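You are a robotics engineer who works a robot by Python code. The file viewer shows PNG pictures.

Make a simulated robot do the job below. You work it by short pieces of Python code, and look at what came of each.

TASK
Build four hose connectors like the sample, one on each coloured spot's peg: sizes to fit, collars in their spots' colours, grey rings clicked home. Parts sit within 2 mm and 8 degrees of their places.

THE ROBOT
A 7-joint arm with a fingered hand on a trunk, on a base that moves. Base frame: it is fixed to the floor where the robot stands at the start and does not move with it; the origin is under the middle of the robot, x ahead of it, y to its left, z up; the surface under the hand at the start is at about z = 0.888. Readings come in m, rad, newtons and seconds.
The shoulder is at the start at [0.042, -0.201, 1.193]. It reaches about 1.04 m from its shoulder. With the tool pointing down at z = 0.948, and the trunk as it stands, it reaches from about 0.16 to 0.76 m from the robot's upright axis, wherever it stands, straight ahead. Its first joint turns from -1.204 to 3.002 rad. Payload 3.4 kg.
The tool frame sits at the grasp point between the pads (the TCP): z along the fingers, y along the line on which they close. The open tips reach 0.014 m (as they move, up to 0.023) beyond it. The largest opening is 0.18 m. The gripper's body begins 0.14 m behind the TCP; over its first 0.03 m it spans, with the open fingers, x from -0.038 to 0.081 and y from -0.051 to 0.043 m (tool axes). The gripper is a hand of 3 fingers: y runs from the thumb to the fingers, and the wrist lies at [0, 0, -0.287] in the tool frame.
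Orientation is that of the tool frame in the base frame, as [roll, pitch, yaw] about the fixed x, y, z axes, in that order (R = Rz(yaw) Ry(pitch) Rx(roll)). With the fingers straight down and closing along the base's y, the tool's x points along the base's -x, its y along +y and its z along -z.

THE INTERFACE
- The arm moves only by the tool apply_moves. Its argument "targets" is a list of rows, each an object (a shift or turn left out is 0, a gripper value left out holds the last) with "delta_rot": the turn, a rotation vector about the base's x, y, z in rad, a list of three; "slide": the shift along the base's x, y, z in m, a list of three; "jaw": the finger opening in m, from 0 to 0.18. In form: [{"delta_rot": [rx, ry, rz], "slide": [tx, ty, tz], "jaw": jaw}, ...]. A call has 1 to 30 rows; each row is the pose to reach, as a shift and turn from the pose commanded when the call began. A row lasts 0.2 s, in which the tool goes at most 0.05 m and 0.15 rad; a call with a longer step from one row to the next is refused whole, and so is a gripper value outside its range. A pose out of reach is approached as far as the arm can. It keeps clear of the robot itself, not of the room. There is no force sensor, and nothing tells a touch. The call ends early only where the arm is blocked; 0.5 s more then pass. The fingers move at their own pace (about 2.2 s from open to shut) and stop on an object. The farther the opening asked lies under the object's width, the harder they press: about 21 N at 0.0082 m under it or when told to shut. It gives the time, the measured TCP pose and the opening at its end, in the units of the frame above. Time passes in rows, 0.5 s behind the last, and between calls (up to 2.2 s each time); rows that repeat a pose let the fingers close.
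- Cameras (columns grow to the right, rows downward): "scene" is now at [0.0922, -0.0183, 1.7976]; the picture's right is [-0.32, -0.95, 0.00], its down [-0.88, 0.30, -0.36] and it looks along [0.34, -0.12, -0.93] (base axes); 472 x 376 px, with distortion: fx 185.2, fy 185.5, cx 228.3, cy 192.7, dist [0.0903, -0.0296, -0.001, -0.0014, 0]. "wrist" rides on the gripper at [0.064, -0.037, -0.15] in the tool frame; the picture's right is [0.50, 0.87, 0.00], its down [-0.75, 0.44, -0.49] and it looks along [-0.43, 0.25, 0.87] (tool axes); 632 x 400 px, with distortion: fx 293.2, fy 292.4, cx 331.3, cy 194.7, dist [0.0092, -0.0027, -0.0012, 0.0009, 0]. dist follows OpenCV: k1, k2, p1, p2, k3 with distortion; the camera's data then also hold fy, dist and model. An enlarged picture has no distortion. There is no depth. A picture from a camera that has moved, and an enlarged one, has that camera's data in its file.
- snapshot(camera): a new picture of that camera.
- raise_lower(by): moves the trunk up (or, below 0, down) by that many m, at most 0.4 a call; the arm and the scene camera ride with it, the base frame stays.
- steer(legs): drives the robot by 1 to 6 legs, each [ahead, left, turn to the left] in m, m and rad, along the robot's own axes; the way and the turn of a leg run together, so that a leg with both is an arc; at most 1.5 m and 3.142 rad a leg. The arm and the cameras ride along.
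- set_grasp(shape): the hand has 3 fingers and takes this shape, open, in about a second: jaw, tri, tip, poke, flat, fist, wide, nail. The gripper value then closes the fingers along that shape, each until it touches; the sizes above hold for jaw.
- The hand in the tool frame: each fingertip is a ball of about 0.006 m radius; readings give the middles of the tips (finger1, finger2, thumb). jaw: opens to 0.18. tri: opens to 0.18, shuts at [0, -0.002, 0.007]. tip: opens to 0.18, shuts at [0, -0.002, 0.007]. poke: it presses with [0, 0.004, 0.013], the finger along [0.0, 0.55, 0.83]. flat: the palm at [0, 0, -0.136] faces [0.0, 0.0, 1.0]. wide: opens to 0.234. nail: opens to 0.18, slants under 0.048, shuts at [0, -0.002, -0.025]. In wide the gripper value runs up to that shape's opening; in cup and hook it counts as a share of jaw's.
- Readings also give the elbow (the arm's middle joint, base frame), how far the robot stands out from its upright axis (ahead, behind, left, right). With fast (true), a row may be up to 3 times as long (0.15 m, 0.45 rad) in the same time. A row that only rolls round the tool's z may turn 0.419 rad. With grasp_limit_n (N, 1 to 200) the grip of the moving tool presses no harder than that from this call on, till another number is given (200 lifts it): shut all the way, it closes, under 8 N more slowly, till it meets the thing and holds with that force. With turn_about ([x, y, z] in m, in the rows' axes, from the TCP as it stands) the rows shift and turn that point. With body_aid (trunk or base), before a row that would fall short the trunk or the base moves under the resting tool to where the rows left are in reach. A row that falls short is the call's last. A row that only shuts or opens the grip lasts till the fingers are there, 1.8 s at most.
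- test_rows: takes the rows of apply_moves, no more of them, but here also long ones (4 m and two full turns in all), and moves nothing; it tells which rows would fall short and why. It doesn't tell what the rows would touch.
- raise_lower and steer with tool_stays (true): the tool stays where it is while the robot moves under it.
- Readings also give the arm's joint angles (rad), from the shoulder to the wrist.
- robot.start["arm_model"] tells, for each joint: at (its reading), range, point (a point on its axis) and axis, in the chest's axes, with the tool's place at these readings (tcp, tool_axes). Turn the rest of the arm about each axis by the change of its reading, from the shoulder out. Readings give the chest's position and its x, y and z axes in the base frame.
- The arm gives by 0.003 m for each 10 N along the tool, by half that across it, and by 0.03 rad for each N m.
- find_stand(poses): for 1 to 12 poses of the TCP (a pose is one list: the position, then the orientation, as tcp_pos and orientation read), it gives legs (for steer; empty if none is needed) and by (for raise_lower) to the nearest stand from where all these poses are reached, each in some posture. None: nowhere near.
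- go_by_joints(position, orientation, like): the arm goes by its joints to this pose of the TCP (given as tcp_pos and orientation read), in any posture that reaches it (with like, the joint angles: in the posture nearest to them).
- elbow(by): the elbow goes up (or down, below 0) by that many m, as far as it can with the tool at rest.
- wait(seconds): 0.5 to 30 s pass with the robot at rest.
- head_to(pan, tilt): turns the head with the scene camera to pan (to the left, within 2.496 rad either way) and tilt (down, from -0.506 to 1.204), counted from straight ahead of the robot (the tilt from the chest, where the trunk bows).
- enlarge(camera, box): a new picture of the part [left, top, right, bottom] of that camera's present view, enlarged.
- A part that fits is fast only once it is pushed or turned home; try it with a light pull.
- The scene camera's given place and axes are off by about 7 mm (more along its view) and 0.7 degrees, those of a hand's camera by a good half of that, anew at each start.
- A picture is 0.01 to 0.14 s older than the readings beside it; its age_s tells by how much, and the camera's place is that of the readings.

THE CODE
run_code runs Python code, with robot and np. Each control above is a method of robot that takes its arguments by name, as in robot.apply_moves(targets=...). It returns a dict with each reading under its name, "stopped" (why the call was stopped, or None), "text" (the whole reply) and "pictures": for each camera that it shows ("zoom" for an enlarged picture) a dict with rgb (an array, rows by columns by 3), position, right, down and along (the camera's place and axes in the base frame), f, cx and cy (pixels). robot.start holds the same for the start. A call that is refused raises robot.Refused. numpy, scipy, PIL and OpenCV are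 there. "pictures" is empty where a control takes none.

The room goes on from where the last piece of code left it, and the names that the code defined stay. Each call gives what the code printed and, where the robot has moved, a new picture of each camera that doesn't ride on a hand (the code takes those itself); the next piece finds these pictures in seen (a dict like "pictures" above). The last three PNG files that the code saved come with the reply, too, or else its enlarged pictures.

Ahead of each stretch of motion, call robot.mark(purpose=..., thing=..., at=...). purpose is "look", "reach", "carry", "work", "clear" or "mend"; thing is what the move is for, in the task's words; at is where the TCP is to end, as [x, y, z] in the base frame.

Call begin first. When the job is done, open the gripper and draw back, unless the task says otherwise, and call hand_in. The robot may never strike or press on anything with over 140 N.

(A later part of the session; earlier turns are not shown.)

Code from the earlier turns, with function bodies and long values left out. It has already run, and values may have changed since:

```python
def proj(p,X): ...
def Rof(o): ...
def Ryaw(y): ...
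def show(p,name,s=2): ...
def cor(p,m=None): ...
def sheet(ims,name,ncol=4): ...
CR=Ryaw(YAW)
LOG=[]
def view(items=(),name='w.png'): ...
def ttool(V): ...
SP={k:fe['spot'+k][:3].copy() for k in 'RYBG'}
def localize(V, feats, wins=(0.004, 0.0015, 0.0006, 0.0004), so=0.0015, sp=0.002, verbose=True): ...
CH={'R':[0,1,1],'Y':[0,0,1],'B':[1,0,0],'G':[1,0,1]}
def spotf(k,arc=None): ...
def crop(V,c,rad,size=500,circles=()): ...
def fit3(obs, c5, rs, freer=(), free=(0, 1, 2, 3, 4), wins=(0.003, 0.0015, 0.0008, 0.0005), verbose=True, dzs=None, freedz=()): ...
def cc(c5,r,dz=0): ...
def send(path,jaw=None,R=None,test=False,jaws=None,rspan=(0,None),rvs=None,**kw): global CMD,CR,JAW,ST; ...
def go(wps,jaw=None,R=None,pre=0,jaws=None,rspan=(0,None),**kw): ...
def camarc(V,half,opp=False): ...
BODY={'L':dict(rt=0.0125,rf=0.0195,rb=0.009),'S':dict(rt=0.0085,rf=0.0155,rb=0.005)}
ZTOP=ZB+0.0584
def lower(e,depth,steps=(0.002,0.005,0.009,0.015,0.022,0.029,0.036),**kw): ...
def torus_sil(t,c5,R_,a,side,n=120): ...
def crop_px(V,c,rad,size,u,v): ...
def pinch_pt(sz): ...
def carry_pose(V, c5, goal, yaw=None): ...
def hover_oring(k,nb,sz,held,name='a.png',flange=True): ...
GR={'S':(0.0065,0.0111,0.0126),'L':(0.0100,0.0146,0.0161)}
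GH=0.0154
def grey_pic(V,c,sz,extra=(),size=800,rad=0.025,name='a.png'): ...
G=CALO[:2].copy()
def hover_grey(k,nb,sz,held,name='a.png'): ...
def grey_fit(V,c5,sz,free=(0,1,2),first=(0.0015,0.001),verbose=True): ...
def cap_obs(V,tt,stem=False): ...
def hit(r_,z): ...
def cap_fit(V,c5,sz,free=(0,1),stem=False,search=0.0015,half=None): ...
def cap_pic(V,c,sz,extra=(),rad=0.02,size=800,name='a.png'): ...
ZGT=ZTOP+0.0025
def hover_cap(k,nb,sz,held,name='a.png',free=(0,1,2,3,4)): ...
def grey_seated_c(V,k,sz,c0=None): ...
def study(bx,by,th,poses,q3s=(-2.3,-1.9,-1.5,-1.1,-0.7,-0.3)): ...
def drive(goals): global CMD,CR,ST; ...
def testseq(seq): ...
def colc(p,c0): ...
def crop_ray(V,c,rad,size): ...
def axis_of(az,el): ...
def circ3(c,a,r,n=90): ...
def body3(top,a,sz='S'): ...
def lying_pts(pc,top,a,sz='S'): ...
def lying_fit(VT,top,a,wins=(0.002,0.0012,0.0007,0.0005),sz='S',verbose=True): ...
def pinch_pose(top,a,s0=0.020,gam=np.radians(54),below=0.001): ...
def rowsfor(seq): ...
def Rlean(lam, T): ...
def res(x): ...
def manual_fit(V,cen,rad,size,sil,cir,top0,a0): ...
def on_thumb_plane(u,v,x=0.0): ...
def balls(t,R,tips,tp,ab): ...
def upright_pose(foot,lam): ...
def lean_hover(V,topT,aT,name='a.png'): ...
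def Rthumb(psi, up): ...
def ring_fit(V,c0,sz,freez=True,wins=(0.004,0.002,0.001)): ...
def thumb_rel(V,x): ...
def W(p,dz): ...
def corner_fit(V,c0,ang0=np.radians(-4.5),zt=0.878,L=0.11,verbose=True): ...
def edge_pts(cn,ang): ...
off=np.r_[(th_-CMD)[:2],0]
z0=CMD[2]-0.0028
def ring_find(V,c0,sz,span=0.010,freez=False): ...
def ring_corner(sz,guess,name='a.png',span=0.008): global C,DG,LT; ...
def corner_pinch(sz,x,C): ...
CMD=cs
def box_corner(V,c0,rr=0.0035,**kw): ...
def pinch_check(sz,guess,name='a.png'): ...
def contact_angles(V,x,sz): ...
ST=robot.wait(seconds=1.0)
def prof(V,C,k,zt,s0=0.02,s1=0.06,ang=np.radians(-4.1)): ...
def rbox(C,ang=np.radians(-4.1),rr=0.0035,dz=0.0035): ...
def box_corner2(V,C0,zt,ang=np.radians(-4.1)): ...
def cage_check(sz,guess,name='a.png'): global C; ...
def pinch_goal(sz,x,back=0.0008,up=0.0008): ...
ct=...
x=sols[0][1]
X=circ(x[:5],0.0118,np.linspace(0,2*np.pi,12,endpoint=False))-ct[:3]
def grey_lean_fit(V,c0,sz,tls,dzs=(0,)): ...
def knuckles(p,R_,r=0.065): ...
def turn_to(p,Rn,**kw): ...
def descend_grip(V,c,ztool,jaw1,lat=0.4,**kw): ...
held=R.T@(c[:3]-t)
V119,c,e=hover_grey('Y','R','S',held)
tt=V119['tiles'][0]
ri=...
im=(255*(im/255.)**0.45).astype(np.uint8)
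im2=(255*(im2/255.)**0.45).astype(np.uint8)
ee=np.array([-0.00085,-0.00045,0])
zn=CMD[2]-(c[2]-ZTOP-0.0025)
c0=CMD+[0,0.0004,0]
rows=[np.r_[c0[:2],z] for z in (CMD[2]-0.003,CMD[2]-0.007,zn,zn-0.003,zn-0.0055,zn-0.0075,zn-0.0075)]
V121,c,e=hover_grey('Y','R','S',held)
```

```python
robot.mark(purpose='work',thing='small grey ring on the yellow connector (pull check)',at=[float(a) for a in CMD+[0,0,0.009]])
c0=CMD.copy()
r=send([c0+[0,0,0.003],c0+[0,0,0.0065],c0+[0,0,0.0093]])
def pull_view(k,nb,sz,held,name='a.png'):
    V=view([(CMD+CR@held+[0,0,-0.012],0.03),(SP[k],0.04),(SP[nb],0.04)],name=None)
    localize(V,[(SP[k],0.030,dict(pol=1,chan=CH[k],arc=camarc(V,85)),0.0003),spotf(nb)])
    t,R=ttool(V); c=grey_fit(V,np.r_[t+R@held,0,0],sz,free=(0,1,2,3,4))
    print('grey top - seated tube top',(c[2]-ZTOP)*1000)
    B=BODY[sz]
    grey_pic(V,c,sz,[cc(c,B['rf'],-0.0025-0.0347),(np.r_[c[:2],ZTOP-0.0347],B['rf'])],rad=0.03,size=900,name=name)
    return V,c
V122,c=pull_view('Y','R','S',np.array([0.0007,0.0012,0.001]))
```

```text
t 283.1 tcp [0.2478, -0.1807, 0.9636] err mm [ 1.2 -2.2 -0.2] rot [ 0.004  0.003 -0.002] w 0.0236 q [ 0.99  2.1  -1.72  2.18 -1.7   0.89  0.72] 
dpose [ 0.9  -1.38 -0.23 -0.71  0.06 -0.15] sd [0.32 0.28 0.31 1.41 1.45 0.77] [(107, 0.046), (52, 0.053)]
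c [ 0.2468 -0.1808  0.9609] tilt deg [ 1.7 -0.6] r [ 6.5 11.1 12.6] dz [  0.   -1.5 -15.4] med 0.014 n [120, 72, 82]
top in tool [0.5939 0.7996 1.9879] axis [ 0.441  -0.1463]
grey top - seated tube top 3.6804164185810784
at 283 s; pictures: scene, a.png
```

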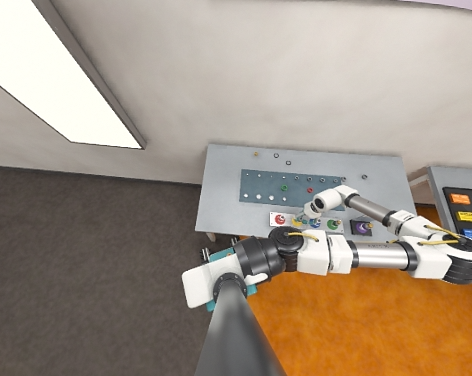

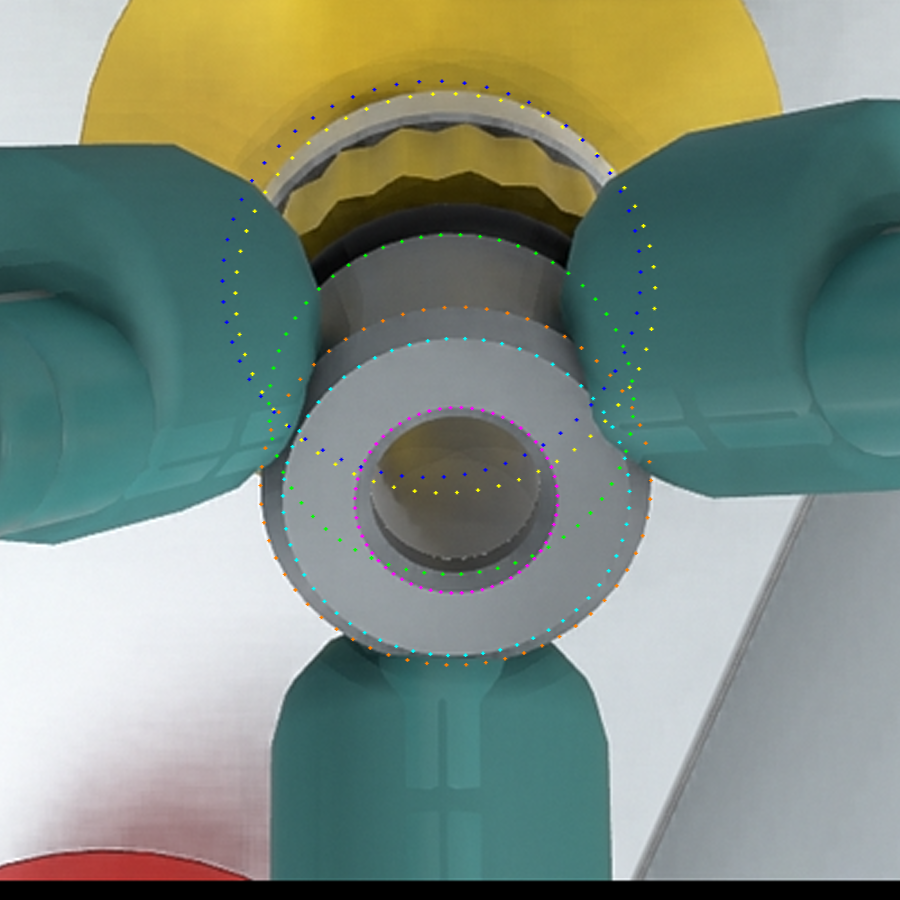

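```python
r=send([CMD+[-0.0003,0.0002,0.0015],CMD+[-0.0005,0.0003,0.0027]])
V123,c=pull_view('Y','R','S',np.array([0.0006,0.0008,0.002]))
```

```text
t 284.2 tcp [0.2461, -0.1799, 0.9656] err mm [-0.  -1.7 -0.9] rot [ 0.004  0.003 -0.002] w 0.0235 q [ 0.99  2.11 -1.72  2.19 -1.7   0.89  0.71] 
dpose [ 0.63 -0.88 -0.67 -0.47  0.09  0.65] sd [0.32 0.28 0.29 1.39 1.44 0.72] [(115, 0.046), (57, 0.052)]
c [ 0.2458 -0.1803  0.9642] tilt deg [ 1.1 -0.2] r [ 6.5 11.1 12.6] dz [  0.   -1.5 -15.4] med 0.021 n [120, 75, 83]
top in tool [0.3948 0.8543 1.9522] axis [0.3216 0.6225]
grey top - seated tube top 6.994823847483622
at 284 s; pictures: scene, a.png
```

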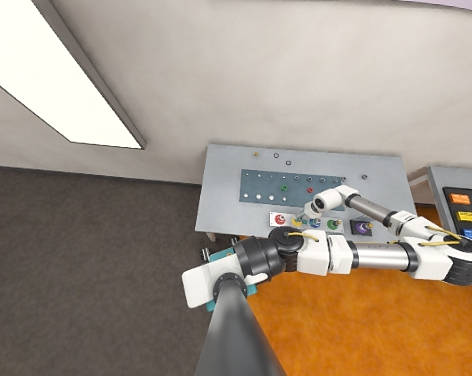

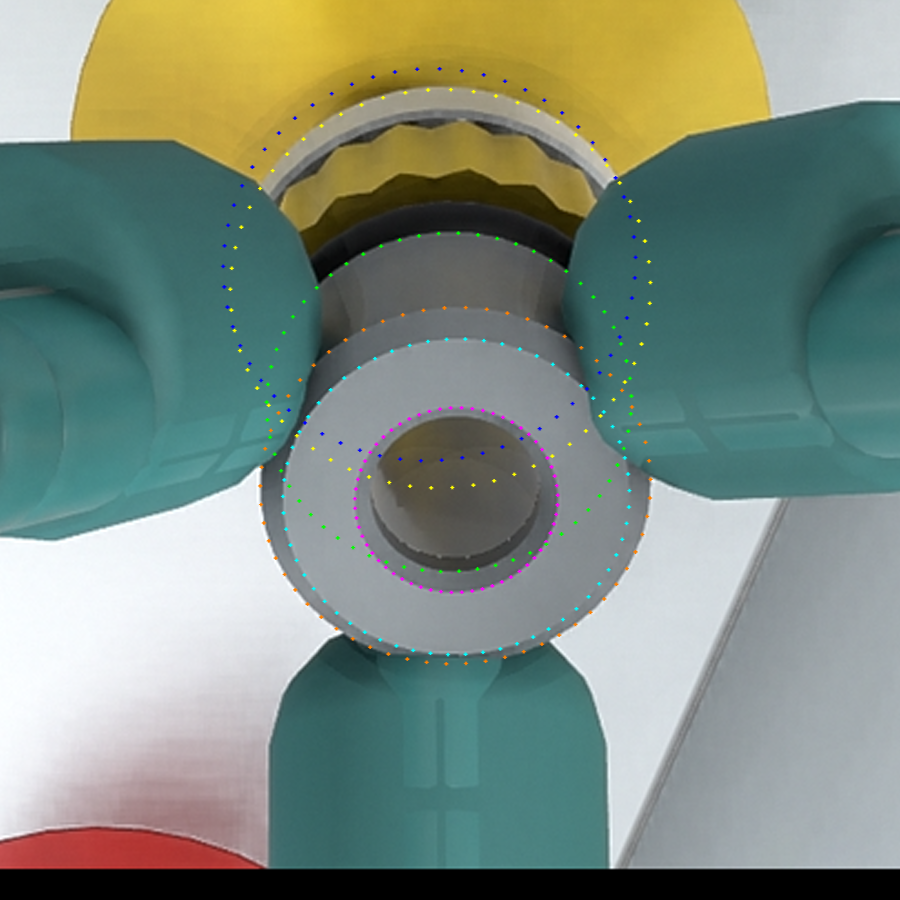

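```python
V=view([(np.array([0.314,-0.348,0.90]),0.05)],name='w.png')
s=robot.snapshot(camera='scene')['pictures']['scene']
show(s,'s.png')
print(len(V['tiles']), proj(cor(V['full']),np.array([0.314,-0.348,0.90])))
print(ST['text'][:1500])
```

```text
0 [[ 279.7317 -235.8943]]
time_s: 284.2
tcp_pos: [0.2461, -0.1799, 0.9656]
orientation: [3.113, -0.009, -1.844]
width: 0.0235
shape: jaw
fingertips: [[0.0133, 0.0085, 0.0069], [-0.0127, 0.0084, 0.0061], [-0.0002, -0.0154, 0.0062]]
joint angles: [0.986, 2.108, -1.717, 2.187, -1.7, 0.894, 0.714]
elbow: [0.0274, -0.3264, 1.4841]
joints allow a turn about the tool's z of: [2.269, -3.665]
trunk travel left (down, up): [-0.501, 0.042]
robot x, y, heading: [-0.0406, 0.2272, 0.342]
stands out: [0.283, 0.288, 0.27, 0.623]
chest position: [-0.0381, 0.2301, 1.3953]
chest axes: [[0.9422, 0.335, -0.0017], [-0.335, 0.9422, -0.0004], [0.0015, 0.001, 1.0]]
head pan, tilt: [-0.33, 1.201]
at 284 s; pictures: w.png, s.png
```

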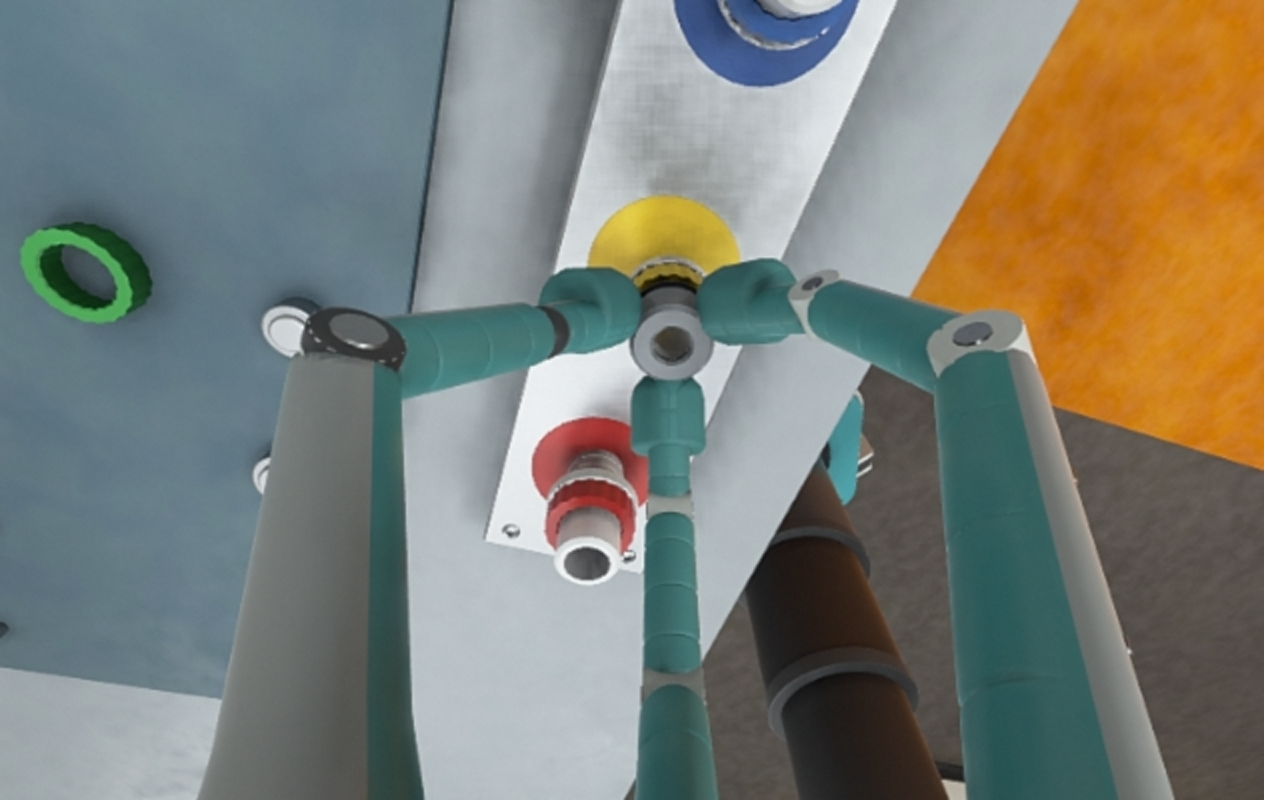

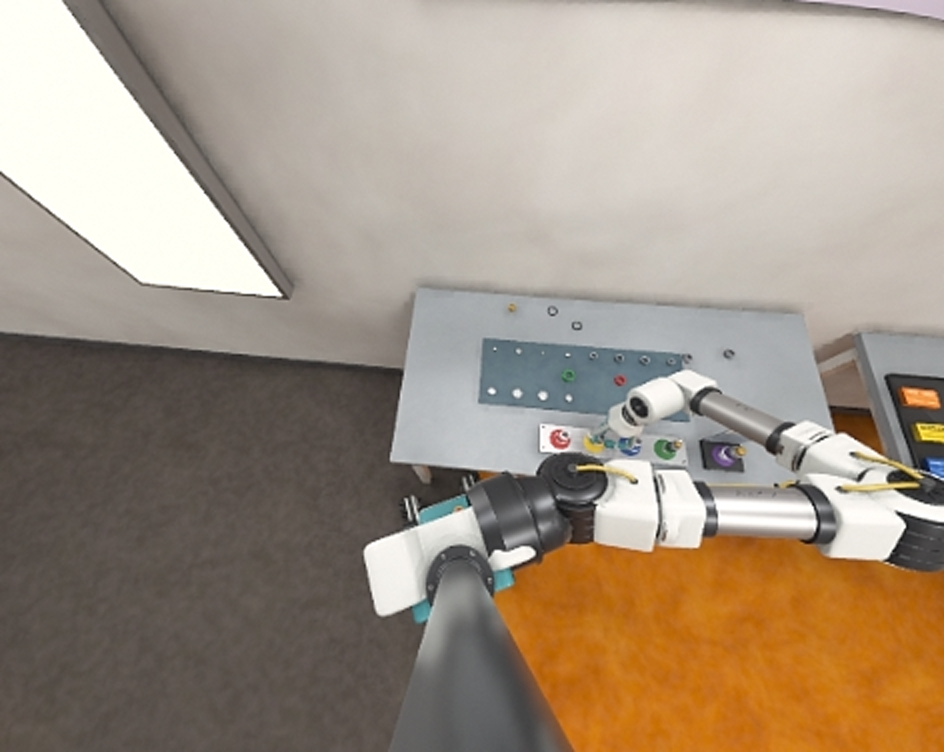

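```python
testseq([((0.246,-0.178,1.0),1.3),((0.314,-0.348,0.99),1.3),((0.314,-0.348,0.9045),1.3)])
robot.mark(purpose='work',thing='grey ring on the yellow connector',at=[float(a) for a in CMD-[0,0,0.0047]])
c0=CMD.copy()
send([c0-[0,0,0.002],c0-[0,0,0.004],c0-[0,0,0.0047]])
robot.mark(purpose='clear',thing='grey ring on the yellow connector',at=[float(a) for a in CMD])
send([CMD.copy()],jaw=0.036)
V=view([(SP['Y']+[0,0,0.045],0.035),(SP['Y'],0.04),(SP['R'],0.04)],name=None)
localize(V,[(SP['Y'],0.030,dict(pol=1,chan=CH['Y'],arc=camarc(V,85)),0.0003),spotf('R')])
c=grey_fit(V,np.r_[SP['Y'][:2],ZGT,0,0],'S',free=(0,1,2,3,4))
print((c[:3]-np.r_[SP['Y'][:2],ZTOP])*1000)
grey_pic(V,c,'S',[(np.r_[c[:2],ZTOP-0.0347],BODY['S']['rf'])],rad=0.03,size=900)
```

```text
every row is in reach
t 285.6 tcp [0.2469, -0.179, 0.9627] err mm [ 0.8 -0.8  0.9] rot [ 0.004  0.003 -0.002] w 0.0235 q [ 0.98  2.1  -1.72  2.18 -1.71  0.88  0.72] 
t 286.9 tcp [0.2475, -0.1794, 0.9609] err mm [ 1.4 -1.2 -0.9] rot [ 0.004  0.003 -0.002] w 0.0342 q [ 0.98  2.1  -1.72  2.18 -1.71  0.88  0.72] 
dpose [ 1.15 -1.41 -1.2  -0.67  0.1  -0.49] sd [0.32 0.28 0.31 1.42 1.45 0.77] [(97, 0.045), (56, 0.055)]
c [ 0.2447 -0.1797  0.96  ] tilt deg [-0.3 -0. ] r [ 6.5 11.1 12.6] dz [  0.   -1.5 -15.4] med 0.003 n [109, 95, 119]
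top in tool [0.6305 2.1379 1.2916] axis [0.5246 1.9214]
[-0.7624  0.4428  2.7701]
at 287 s; pictures: scene, a.png
```

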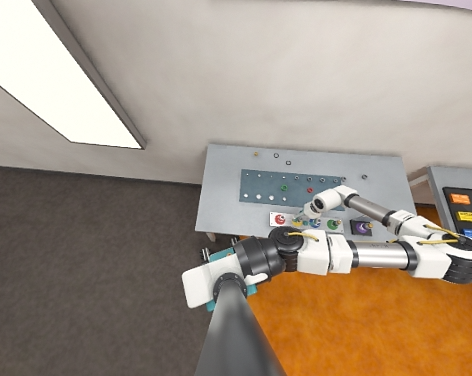

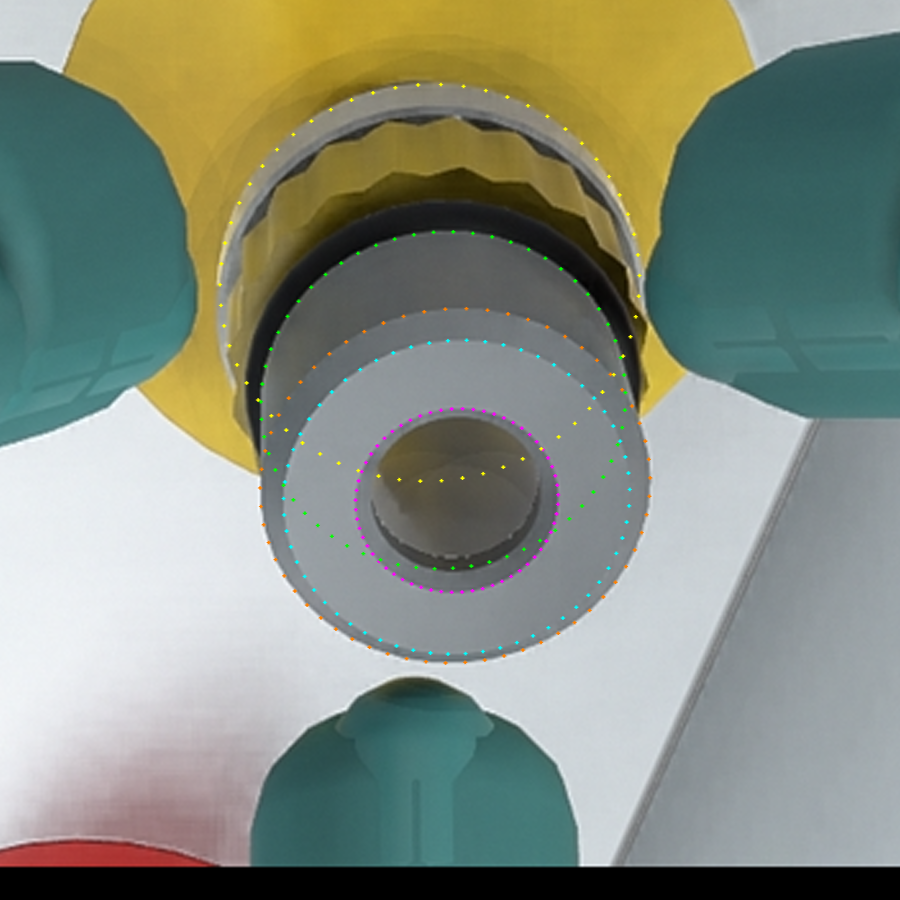

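```python
cg_Y=c.copy()
robot.mark(purpose='reach',thing='small brass cap',at=[0.314,-0.348,0.9045])
go([CMD+[0,0,0.04],[0.312,-0.335,1.0],[0.3137,-0.3475,0.94]],R=Ryaw(1.3),jaws=[None]*4+[0.03]*30,rspan=(2,None))
V=view([(np.array([0.3137,-0.3468,0.888]),0.025),(np.array([0.3137,-0.3468,0.888]),0.06)],name='w.png')
c=cap_fit(V,np.r_[0.3137,-0.3468,0.878,0,0],'S',free=(0,1,2),search=0.002)
cap_pic(V,c,'S',rad=0.025)
```

```text
t 289.9 tcp [0.3148, -0.3479, 0.9394] err mm [ 1.1 -0.4 -0.6] rot [ 0.002  0.002 -0.004] w 0.0292 q [ 1.09  2.05 -1.85  1.64 -1.35  0.86  0.1 ] 
c [ 0.3129 -0.3461  0.8778] tilt deg [0. 0.] r [4.9 8.  7.5] dz [ 0. 11. 21.] med 0.044 n [98, 120, 94]
foot in tool [ 0.0086  0.1184 61.5572] axis [-0.0689  0.2196]
at 290 s; pictures: scene, w.png, a.png
```

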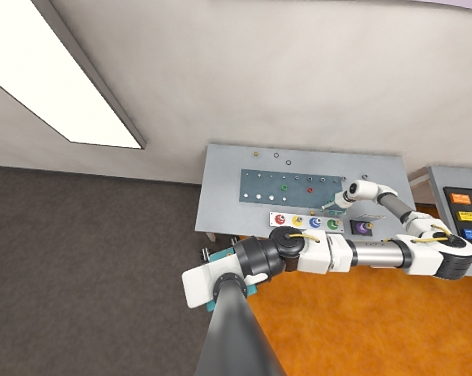

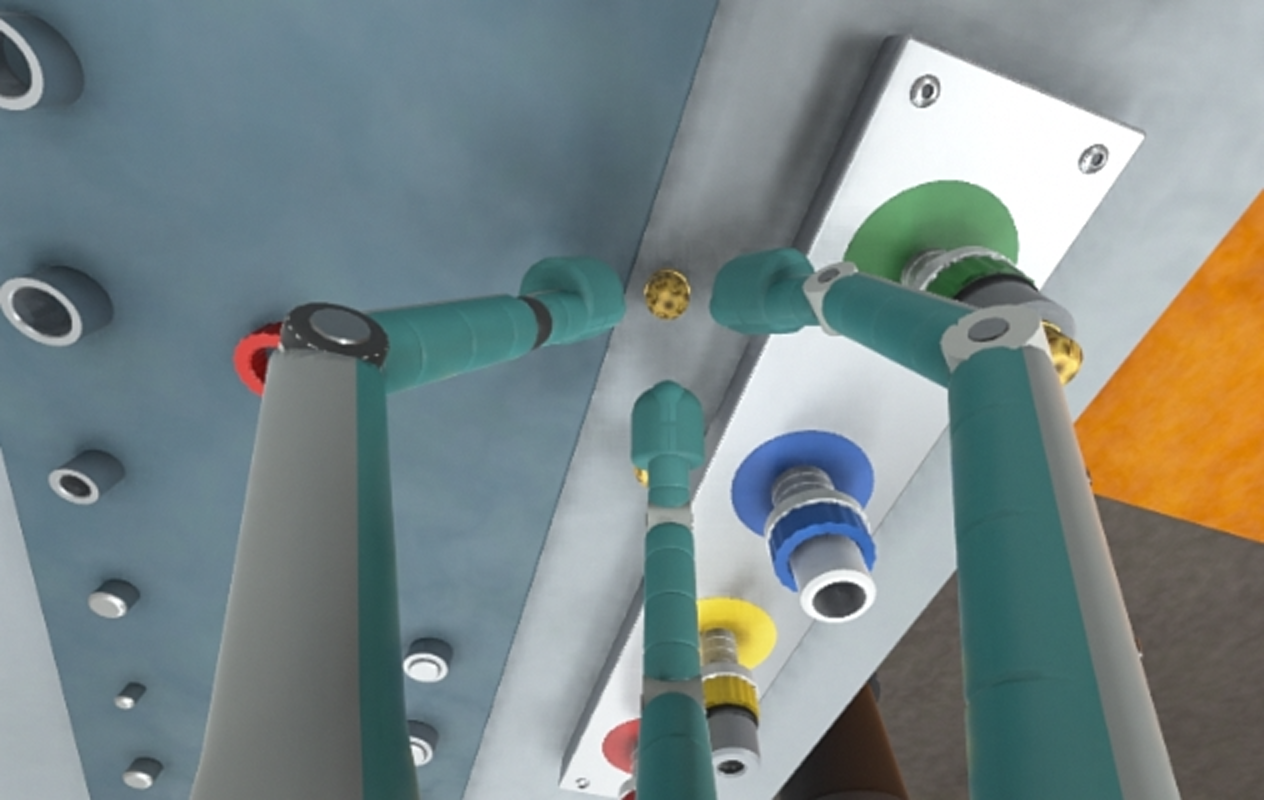

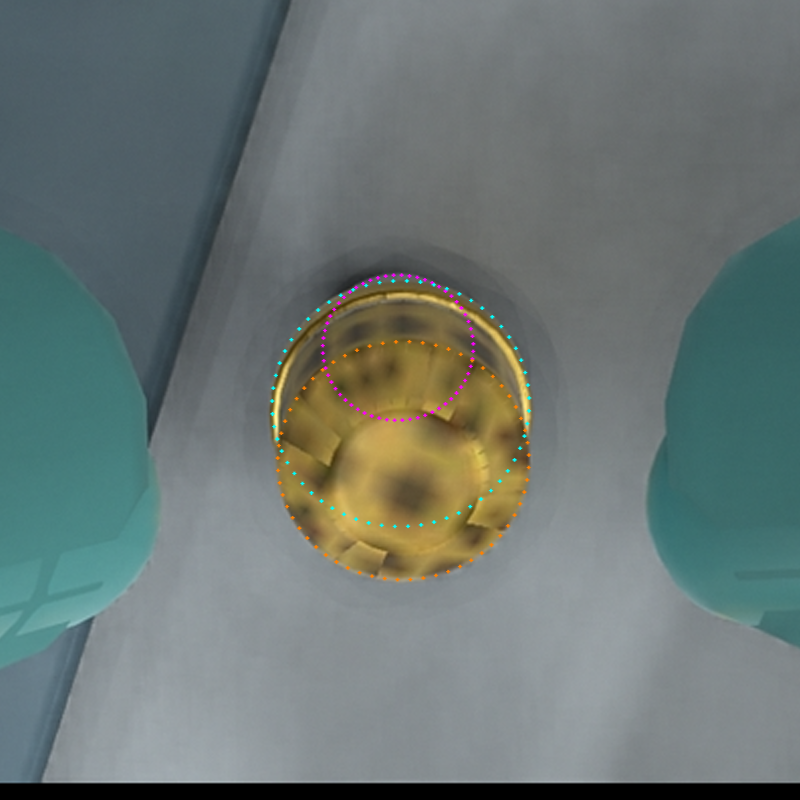

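```python
descend_grip(V,c,0.0265,0.0115)
V=view([(CMD+CR@np.array([0,0,0.018]),0.025)],name=None)
t,R=ttool(V)
c=cap_fit(V,np.r_[t+R@np.array([G[0],G[1],0.0265]),0,0],'S',free=(0,1,2,3,4),stem=True)
cap_pic(V,c,'S',rad=0.025); print(ST['fingertips'])
```

```text
t 292.7 tcp [0.3146, -0.3499, 0.9045] err mm [ 0.8 -1.4 -0.4] rot [ 0.002  0.002 -0.004] w 0.0146 q [ 1.13  1.98 -1.96  1.59 -1.34  0.79  0.09] 
c [ 0.3148 -0.3477  0.8801] tilt deg [-0.   1.5] r [4.9 8.  7.5] dz [ 0. 11. 21.] med 0.033 n [53, 37, 49, 113]
foot in tool [-0.8975 -0.3521 25.2943] axis [-1.5682  0.6598]
[[0.0095, 0.0061, 0.0063], [-0.0093, 0.0059, 0.0071], [-0.0001, -0.0115, 0.0063]]
at 293 s; pictures: scene, a.png
```

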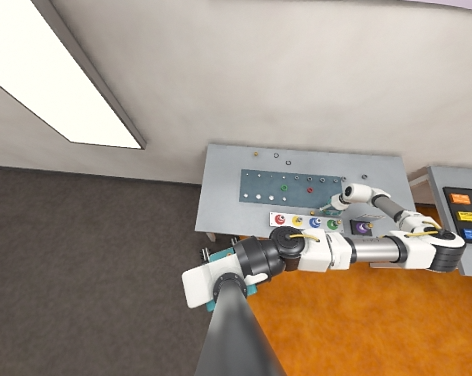

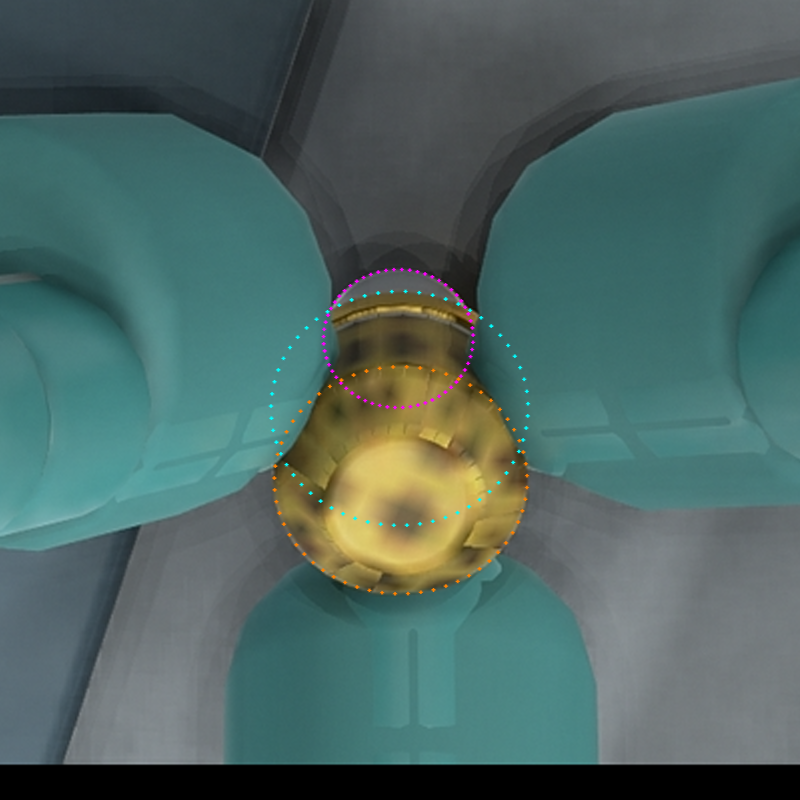

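```python
held=np.array([-0.0009,0.0,0.0258])
goal=np.r_[cg_Y[:2],ZGT+0.006]; p=goal-Ryaw(1.3)@held
robot.mark(purpose='carry',thing='small brass cap to the yellow connector',at=[float(a) for a in p-[0,0,0.016]])
go([np.r_[CMD[:2],1.005],np.r_[p[:2],1.012],p],rc=0.035)
V,c,e=hover_cap('Y','R','S',held,free=(0,1,2,3,4))
cg=grey_seated_c(V,'Y','S'); print('foot - grey',(c[:3]-cg[:3])*1000)
```

```text
t 295.9 tcp [0.2457, -0.1807, 0.9909] err mm [ 1.3 -0.1 -0.6] rot [ 0.004 -0.001 -0.004] w 0.0147 q [ 1.    2.18 -1.68  2.23 -1.66  0.91  0.67] 
dpose [ 0.69 -1.94  0.3  -0.61  0.12  0.05] sd [0.36 0.32 0.31 1.4  1.45 0.73] [(119, 0.047), (54, 0.053)]
tool [ 0.2455 -0.1815  0.9903] cmd [ 0.2444 -0.1806  0.9915]
c [ 0.2461 -0.1805  0.9646] tilt deg [-0.4  1.1] r [4.9 8.  7.5] dz [ 0. 11. 21.] med 0.032 n [54, 43, 36, 113]
foot in tool [-0.9582 -0.4069 25.6827] axis [-1.3093  0.8055]
flange-peg [-0.5972  0.3012]
cap foot - grey top [ 1.3249 -0.6661  4.9026]
grey-peg [-0.7295  0.4011]
foot - grey [ 1.4571 -0.7661  4.9026]
at 296 s; pictures: scene, w.png, a.png
```

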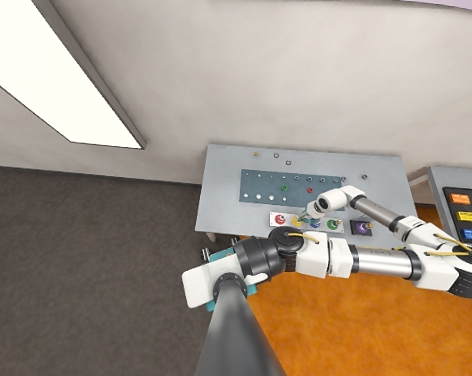

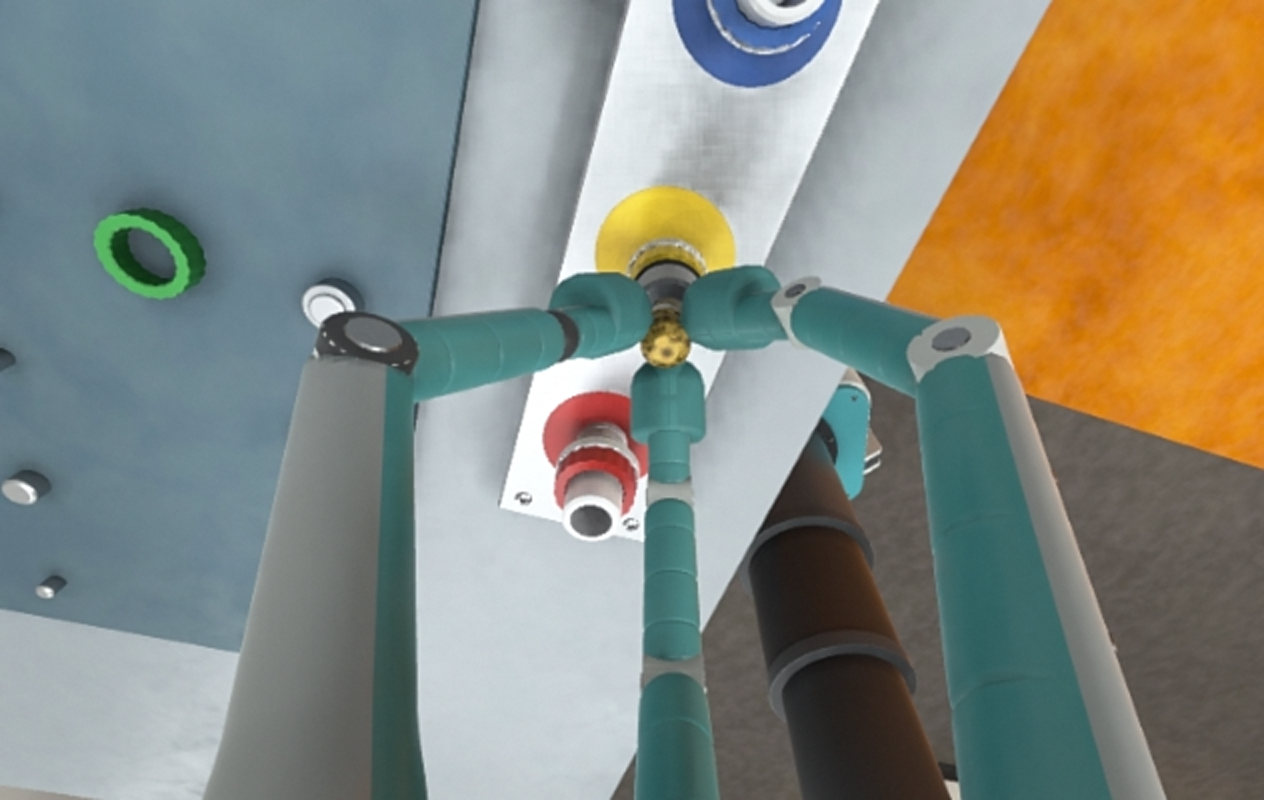

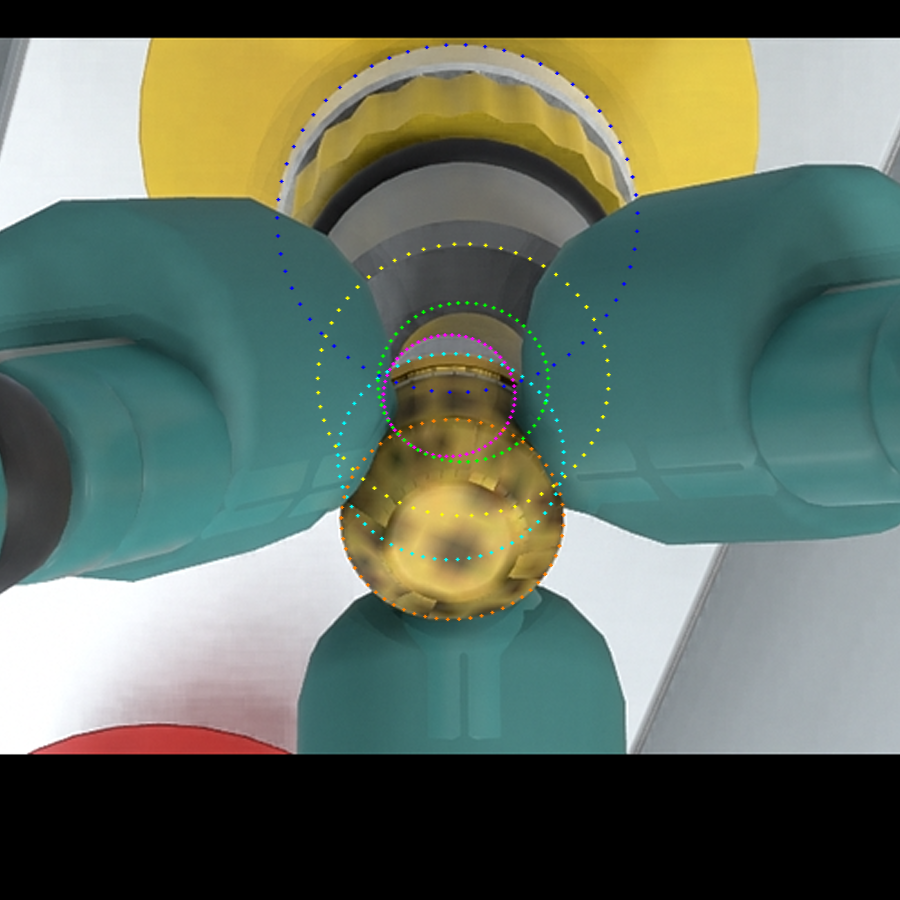

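```python
ee=c[:3]-cg[:3]; c0=CMD.copy()
send([c0+[-ee[0]*0.7,-ee[1]*0.7,-0.0012],c0+[-ee[0],-ee[1],-0.0028]])
V,c,e=hover_cap('Y','R','S',held,free=(0,1,2,3,4))
cg=grey_seated_c(V,'Y','S'); print('foot - grey',(c[:3]-cg[:3])*1000)
```

```text
t 296.8 tcp [0.2434, -0.1805, 0.9894] err mm [ 0.4 -0.7  0.7] rot [ 0.004 -0.001 -0.004] w 0.015 q [ 1.    2.18 -1.69  2.23 -1.67  0.9   0.68] 
dpose [ 0.29 -2.42 -1.06 -0.8   0.15  0.82] sd [0.35 0.31 0.31 1.4  1.44 0.72] [(119, 0.047), (57, 0.049)]
tool [ 0.244  -0.1806  0.9881] cmd [ 0.243  -0.1798  0.9887]
c [ 0.2446 -0.1794  0.9623] tilt deg [-0.   0.4] r [4.9 8.  7.5] dz [ 0. 11. 21.] med 0.032 n [55, 43, 38, 111]
foot in tool [-1.1727 -0.2897 25.7384] axis [-0.779   0.3388]
flange-peg [-0.579   0.3223]
cap foot - grey top [-0.2802  0.4524  2.6403]
grey-peg [-0.6684  0.4112]
foot - grey [-0.1907  0.3635  2.6403]
at 297 s; pictures: scene, w.png, a.png
```

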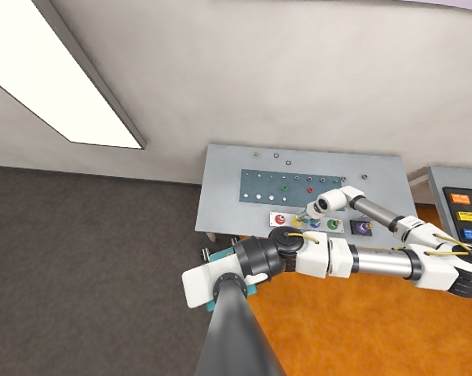

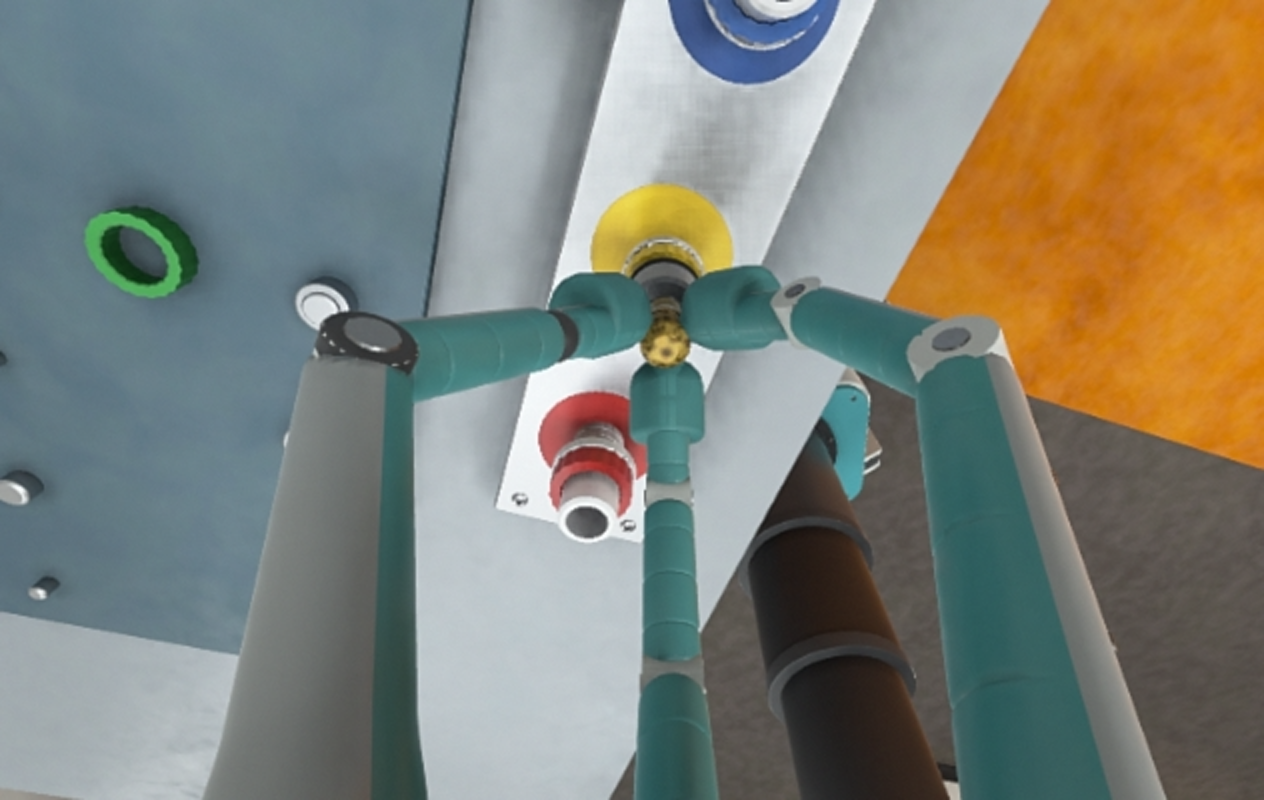

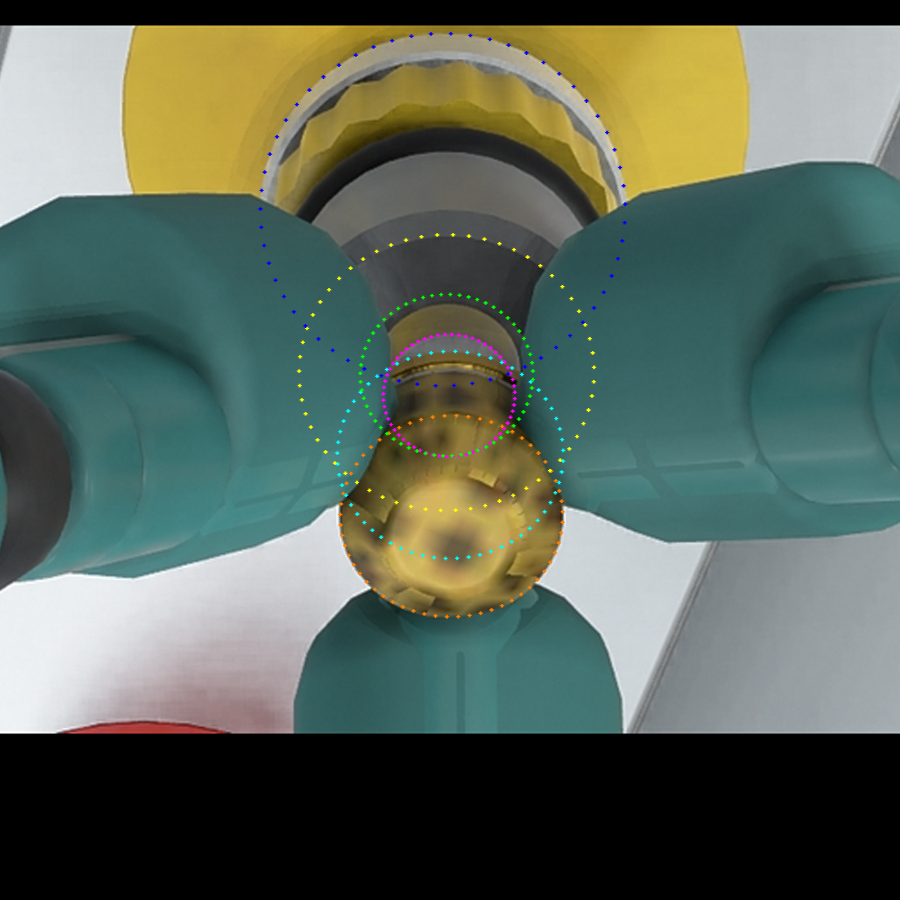

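```python
ee=(c[:3]-cg[:3])*0.6
lower(ee,0.0125)
V,c,e=hover_cap('Y','R','S',held,free=(0,1,2))
```

```text
t 298.1 tcp [0.2449, -0.1806, 0.9762] err mm [ 1.8 -0.6 -0. ] rot [ 0.004 -0.001 -0.004] w 0.0147 q [ 0.99  2.15 -1.71  2.22 -1.7   0.87  0.7 ] 
dpose [ 0.46 -0.97 -0.82 -0.43  0.18  0.44] sd [0.34 0.3  0.3  1.39 1.46 0.7 ] [(120, 0.046), (54, 0.045)]
tool [ 0.2441 -0.1807  0.9761] cmd [ 0.2431 -0.18    0.9762]
c [ 0.2447 -0.1794  0.9505] tilt deg [0. 0.] r [4.9 8.  7.5] dz [ 0. 11. 21.] med 0.038 n [52, 41, 43, 21]
foot in tool [-1.3407 -0.2368 25.6626] axis [-0.2818  0.0334]
flange-peg [-0.6617  0.3904]
cap foot - grey top [-0.0613  0.4069 -9.2067]
at 298 s; pictures: scene, w.png, a.png
```

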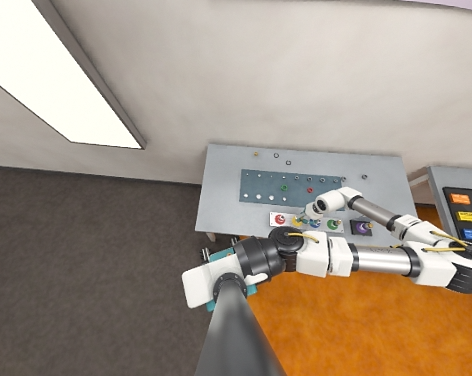

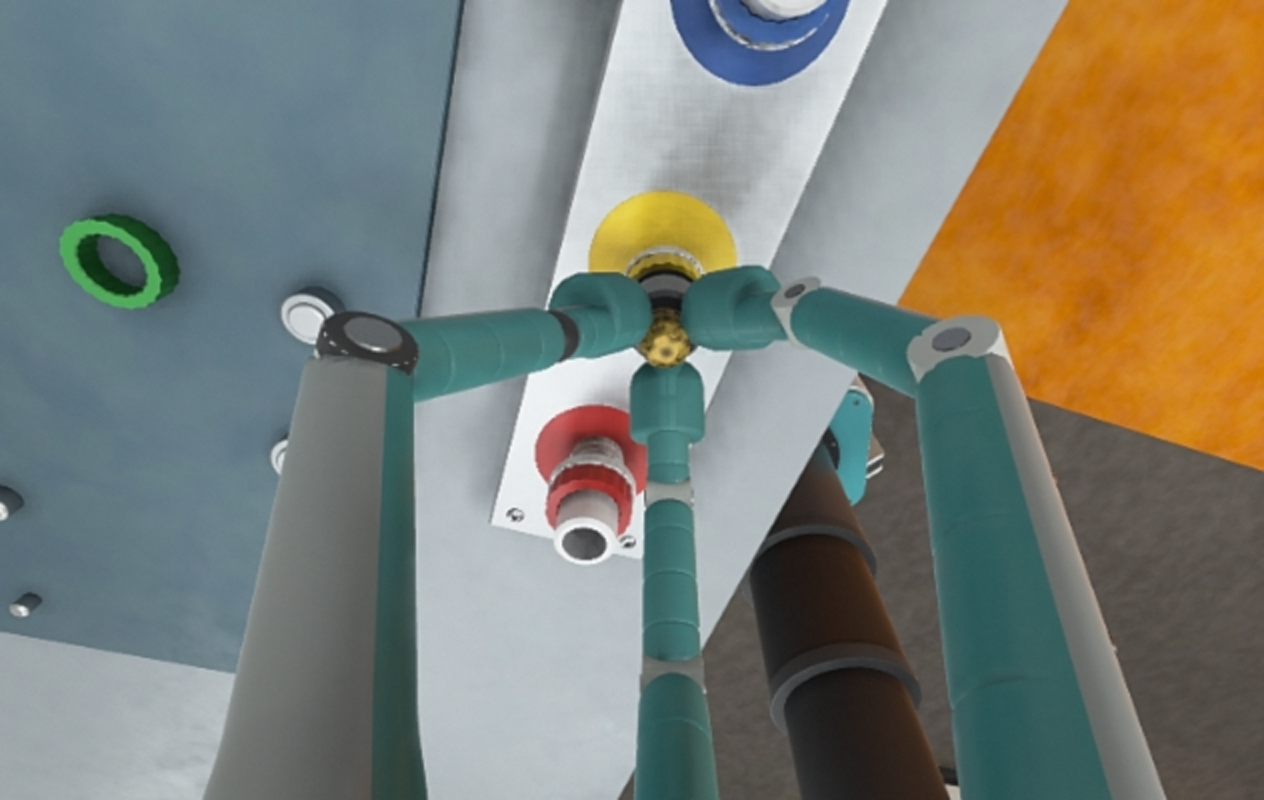

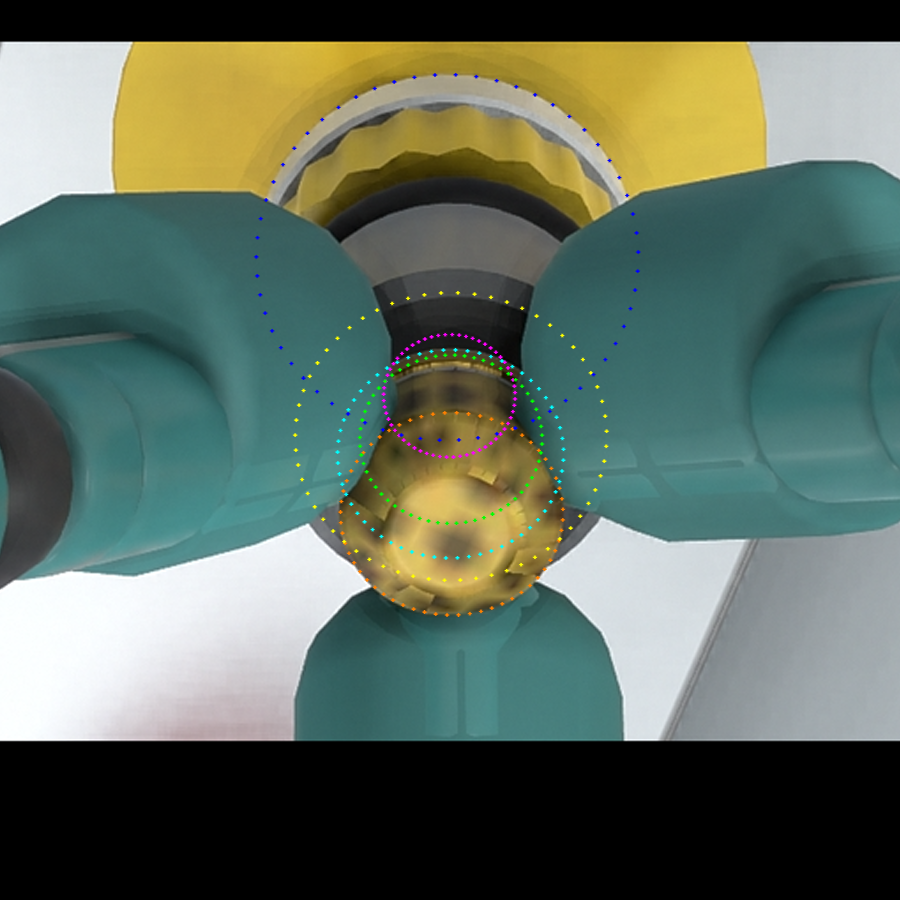

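```python
robot.mark(purpose='clear',thing='small brass cap',at=[float(a) for a in CMD])
send([CMD.copy()],jaw=0.033)
V=view([(SP['Y']+[0,0,0.055],0.035),(SP['Y'],0.04),(SP['R'],0.04)],name=None)
localize(V,[(SP['Y'],0.030,dict(pol=1,chan=CH['Y'],arc=camarc(V,85)),0.0003),spotf('R')])
c=cap_fit(V,np.r_[cg[:2],ZGT-0.011,0,0],'S',free=(0,1,2))
print('head underside - grey top',(c[2]+0.011-ZGT)*1000,(c[:2]-cg[:2])*1000)
cap_pic(V,c,'S',[(np.r_[cg[:2],ZGT],GR['S'][1])],rad=0.03,size=900)
for i,(cm,s) in enumerate(LOG):
    if 195<s['time_s']<275: print(i,s['time_s'],cm,np.array(s['tcp_pos']),s['width'])
print(off,z0)
```

```text
t 299.3 tcp [0.2448, -0.1805, 0.9762] err mm [ 1.7 -0.5 -0. ] rot [ 0.004 -0.001 -0.004] w 0.0339 q [ 0.99  2.15 -1.71  2.22 -1.7   0.87  0.7 ] 
dpose [ 0.52 -0.94 -0.82 -0.39  0.19  0.57] sd [0.34 0.3  0.31 1.41 1.45 0.74] [(112, 0.044), (56, 0.051)]
c [ 0.2444 -0.1785  0.9465] tilt deg [0. 0.] r [4.9 8.  7.5] dz [ 0. 11. 21.] med 0.084 n [95, 120, 91]
foot in tool [-1.9356  0.2757 29.6847] axis [-0.2855  0.0315]
head underside - grey top -2.2231809146777692 [-0.3329  1.2405]
90 200.4 [ 0.2546 -0.1837  0.9625] [ 0.2542 -0.1845  0.9621] 0.02
91 201.3 [ 0.2555 -0.1825  0.9565] [ 0.2556 -0.1826  0.9566] 0.02
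92 202.2 [ 0.2553 -0.1827  0.9485] [ 0.2554 -0.1837  0.9488] 0.02
93 203.4 [ 0.2548 -0.1827  0.9333] [ 0.2563 -0.1841  0.9344] 0.0199
94 204.7 [ 0.2548 -0.1827  0.9333] [ 0.2555 -0.184   0.9331] 0.0401
95 208.8 [0.2785 0.1755 0.93  ] [0.278  0.1746 0.9279] 0.048
96 211.5 [0.2801 0.1751 0.8961] [0.2813 0.1742 0.894 ] 0.0295
97 215.0 [ 0.2459 -0.1826  0.9795] [ 0.2479 -0.1837  0.9793] 0.0293
98 216.2 [ 0.2431 -0.1812  0.9772] [ 0.2431 -0.1825  0.9772] 0.0293
99 218.3 [ 0.244  -0.1813  0.9455] [ 0.2451 -0.1821  0.9466] 0.0281
100 219.8 [ 0.244  -0.1813  0.9455] [ 0.245  -0.1821  0.9461] 0.0425
101 224.6 [0.7056 0.1075 0.925 ] [0.7068 0.1063 0.9221] 0.0364
102 227.0 [0.7029 0.1056 0.8966] [0.7033 0.1031 0.8956] 0.0289
103 229.0 [0.6943 0.117  0.9132] [0.6953 0.1156 0.9132] 0.0279
104 230.2 [0.6934 0.1191 0.8964] [0.6947 0.1179 0.896 ] 0.0279
105 236.3 [0.2151 0.3833 0.8974] [0.2148 0.3813 0.8996] 0.0277
106 239.5 [0.1835 0.4281 0.8946] [0.1865 0.426  0.8971] 0.0273
107 240.4 [0.1755 0.4311 0.8958] [0.1778 0.4299 0.8954] 0.0289
108 243.3 [0.1943 0.4129 0.9004] [0.1942 0.4117 0.8996] 0.0434
109 244.3 [0.1954 0.4118 0.892 ] [0.1968 0.4111 0.891 ] 0.0434
110 245.8 [0.1954 0.4118 0.892 ] [0.1969 0.4106 0.8912] 0.0274
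111 246.9 [0.1973 0.4096 0.8975] [0.1986 0.4084 0.896 ] 0.0263
112 249.4 [0.1924 0.4152 0.8927] [0.1923 0.4154 0.8926] 0.0268
113 250.3 [0.1899 0.4175 0.8927] [0.1907 0.416  0.8934] 0.0268
114 250.9 [0.1887 0.4187 0.8922] [0.1875 0.4166 0.8929] 0.0268
115 251.7 [0.1906 0.4169 0.8922] [0.1897 0.4167 0.8913] 0.0268
116 253.7 [0.198  0.4096 0.8918] [0.1977 0.4078 0.8915] 0.0406
117 255.5 [0.197  0.4093 0.8931] [0.1962 0.4084 0.8935] 0.029
118 257.3 [0.2198 0.3828 0.9111] [0.2192 0.3811 0.9106] 0.0296
119 262.6 [ 0.2519 -0.1843  0.9766] [ 0.2539 -0.1843  0.9764] 0.0296
120 264.5 [ 0.2519 -0.184   0.9596] [ 0.254  -0.1841  0.9594] 0.0294
121 265.4 [ 0.2519 -0.184   0.9596] [ 0.254  -0.1841  0.9594] 0.0437
122 269.0 [ 0.3394 -0.0255  0.932 ] [ 0.3403 -0.0265  0.9322] 0.0388
123 272.0 [ 0.3275 -0.0256  0.927 ] [ 0.328  -0.0265  0.9277] 0.0388
124 274.6 [ 0.3372 -0.0266  0.9008] [ 0.3369 -0.0278  0.8998] 0.0249
[ 0.0107 -0.013   0.    ] 0.8945825857338905
at 299 s; pictures: scene, a.png
```

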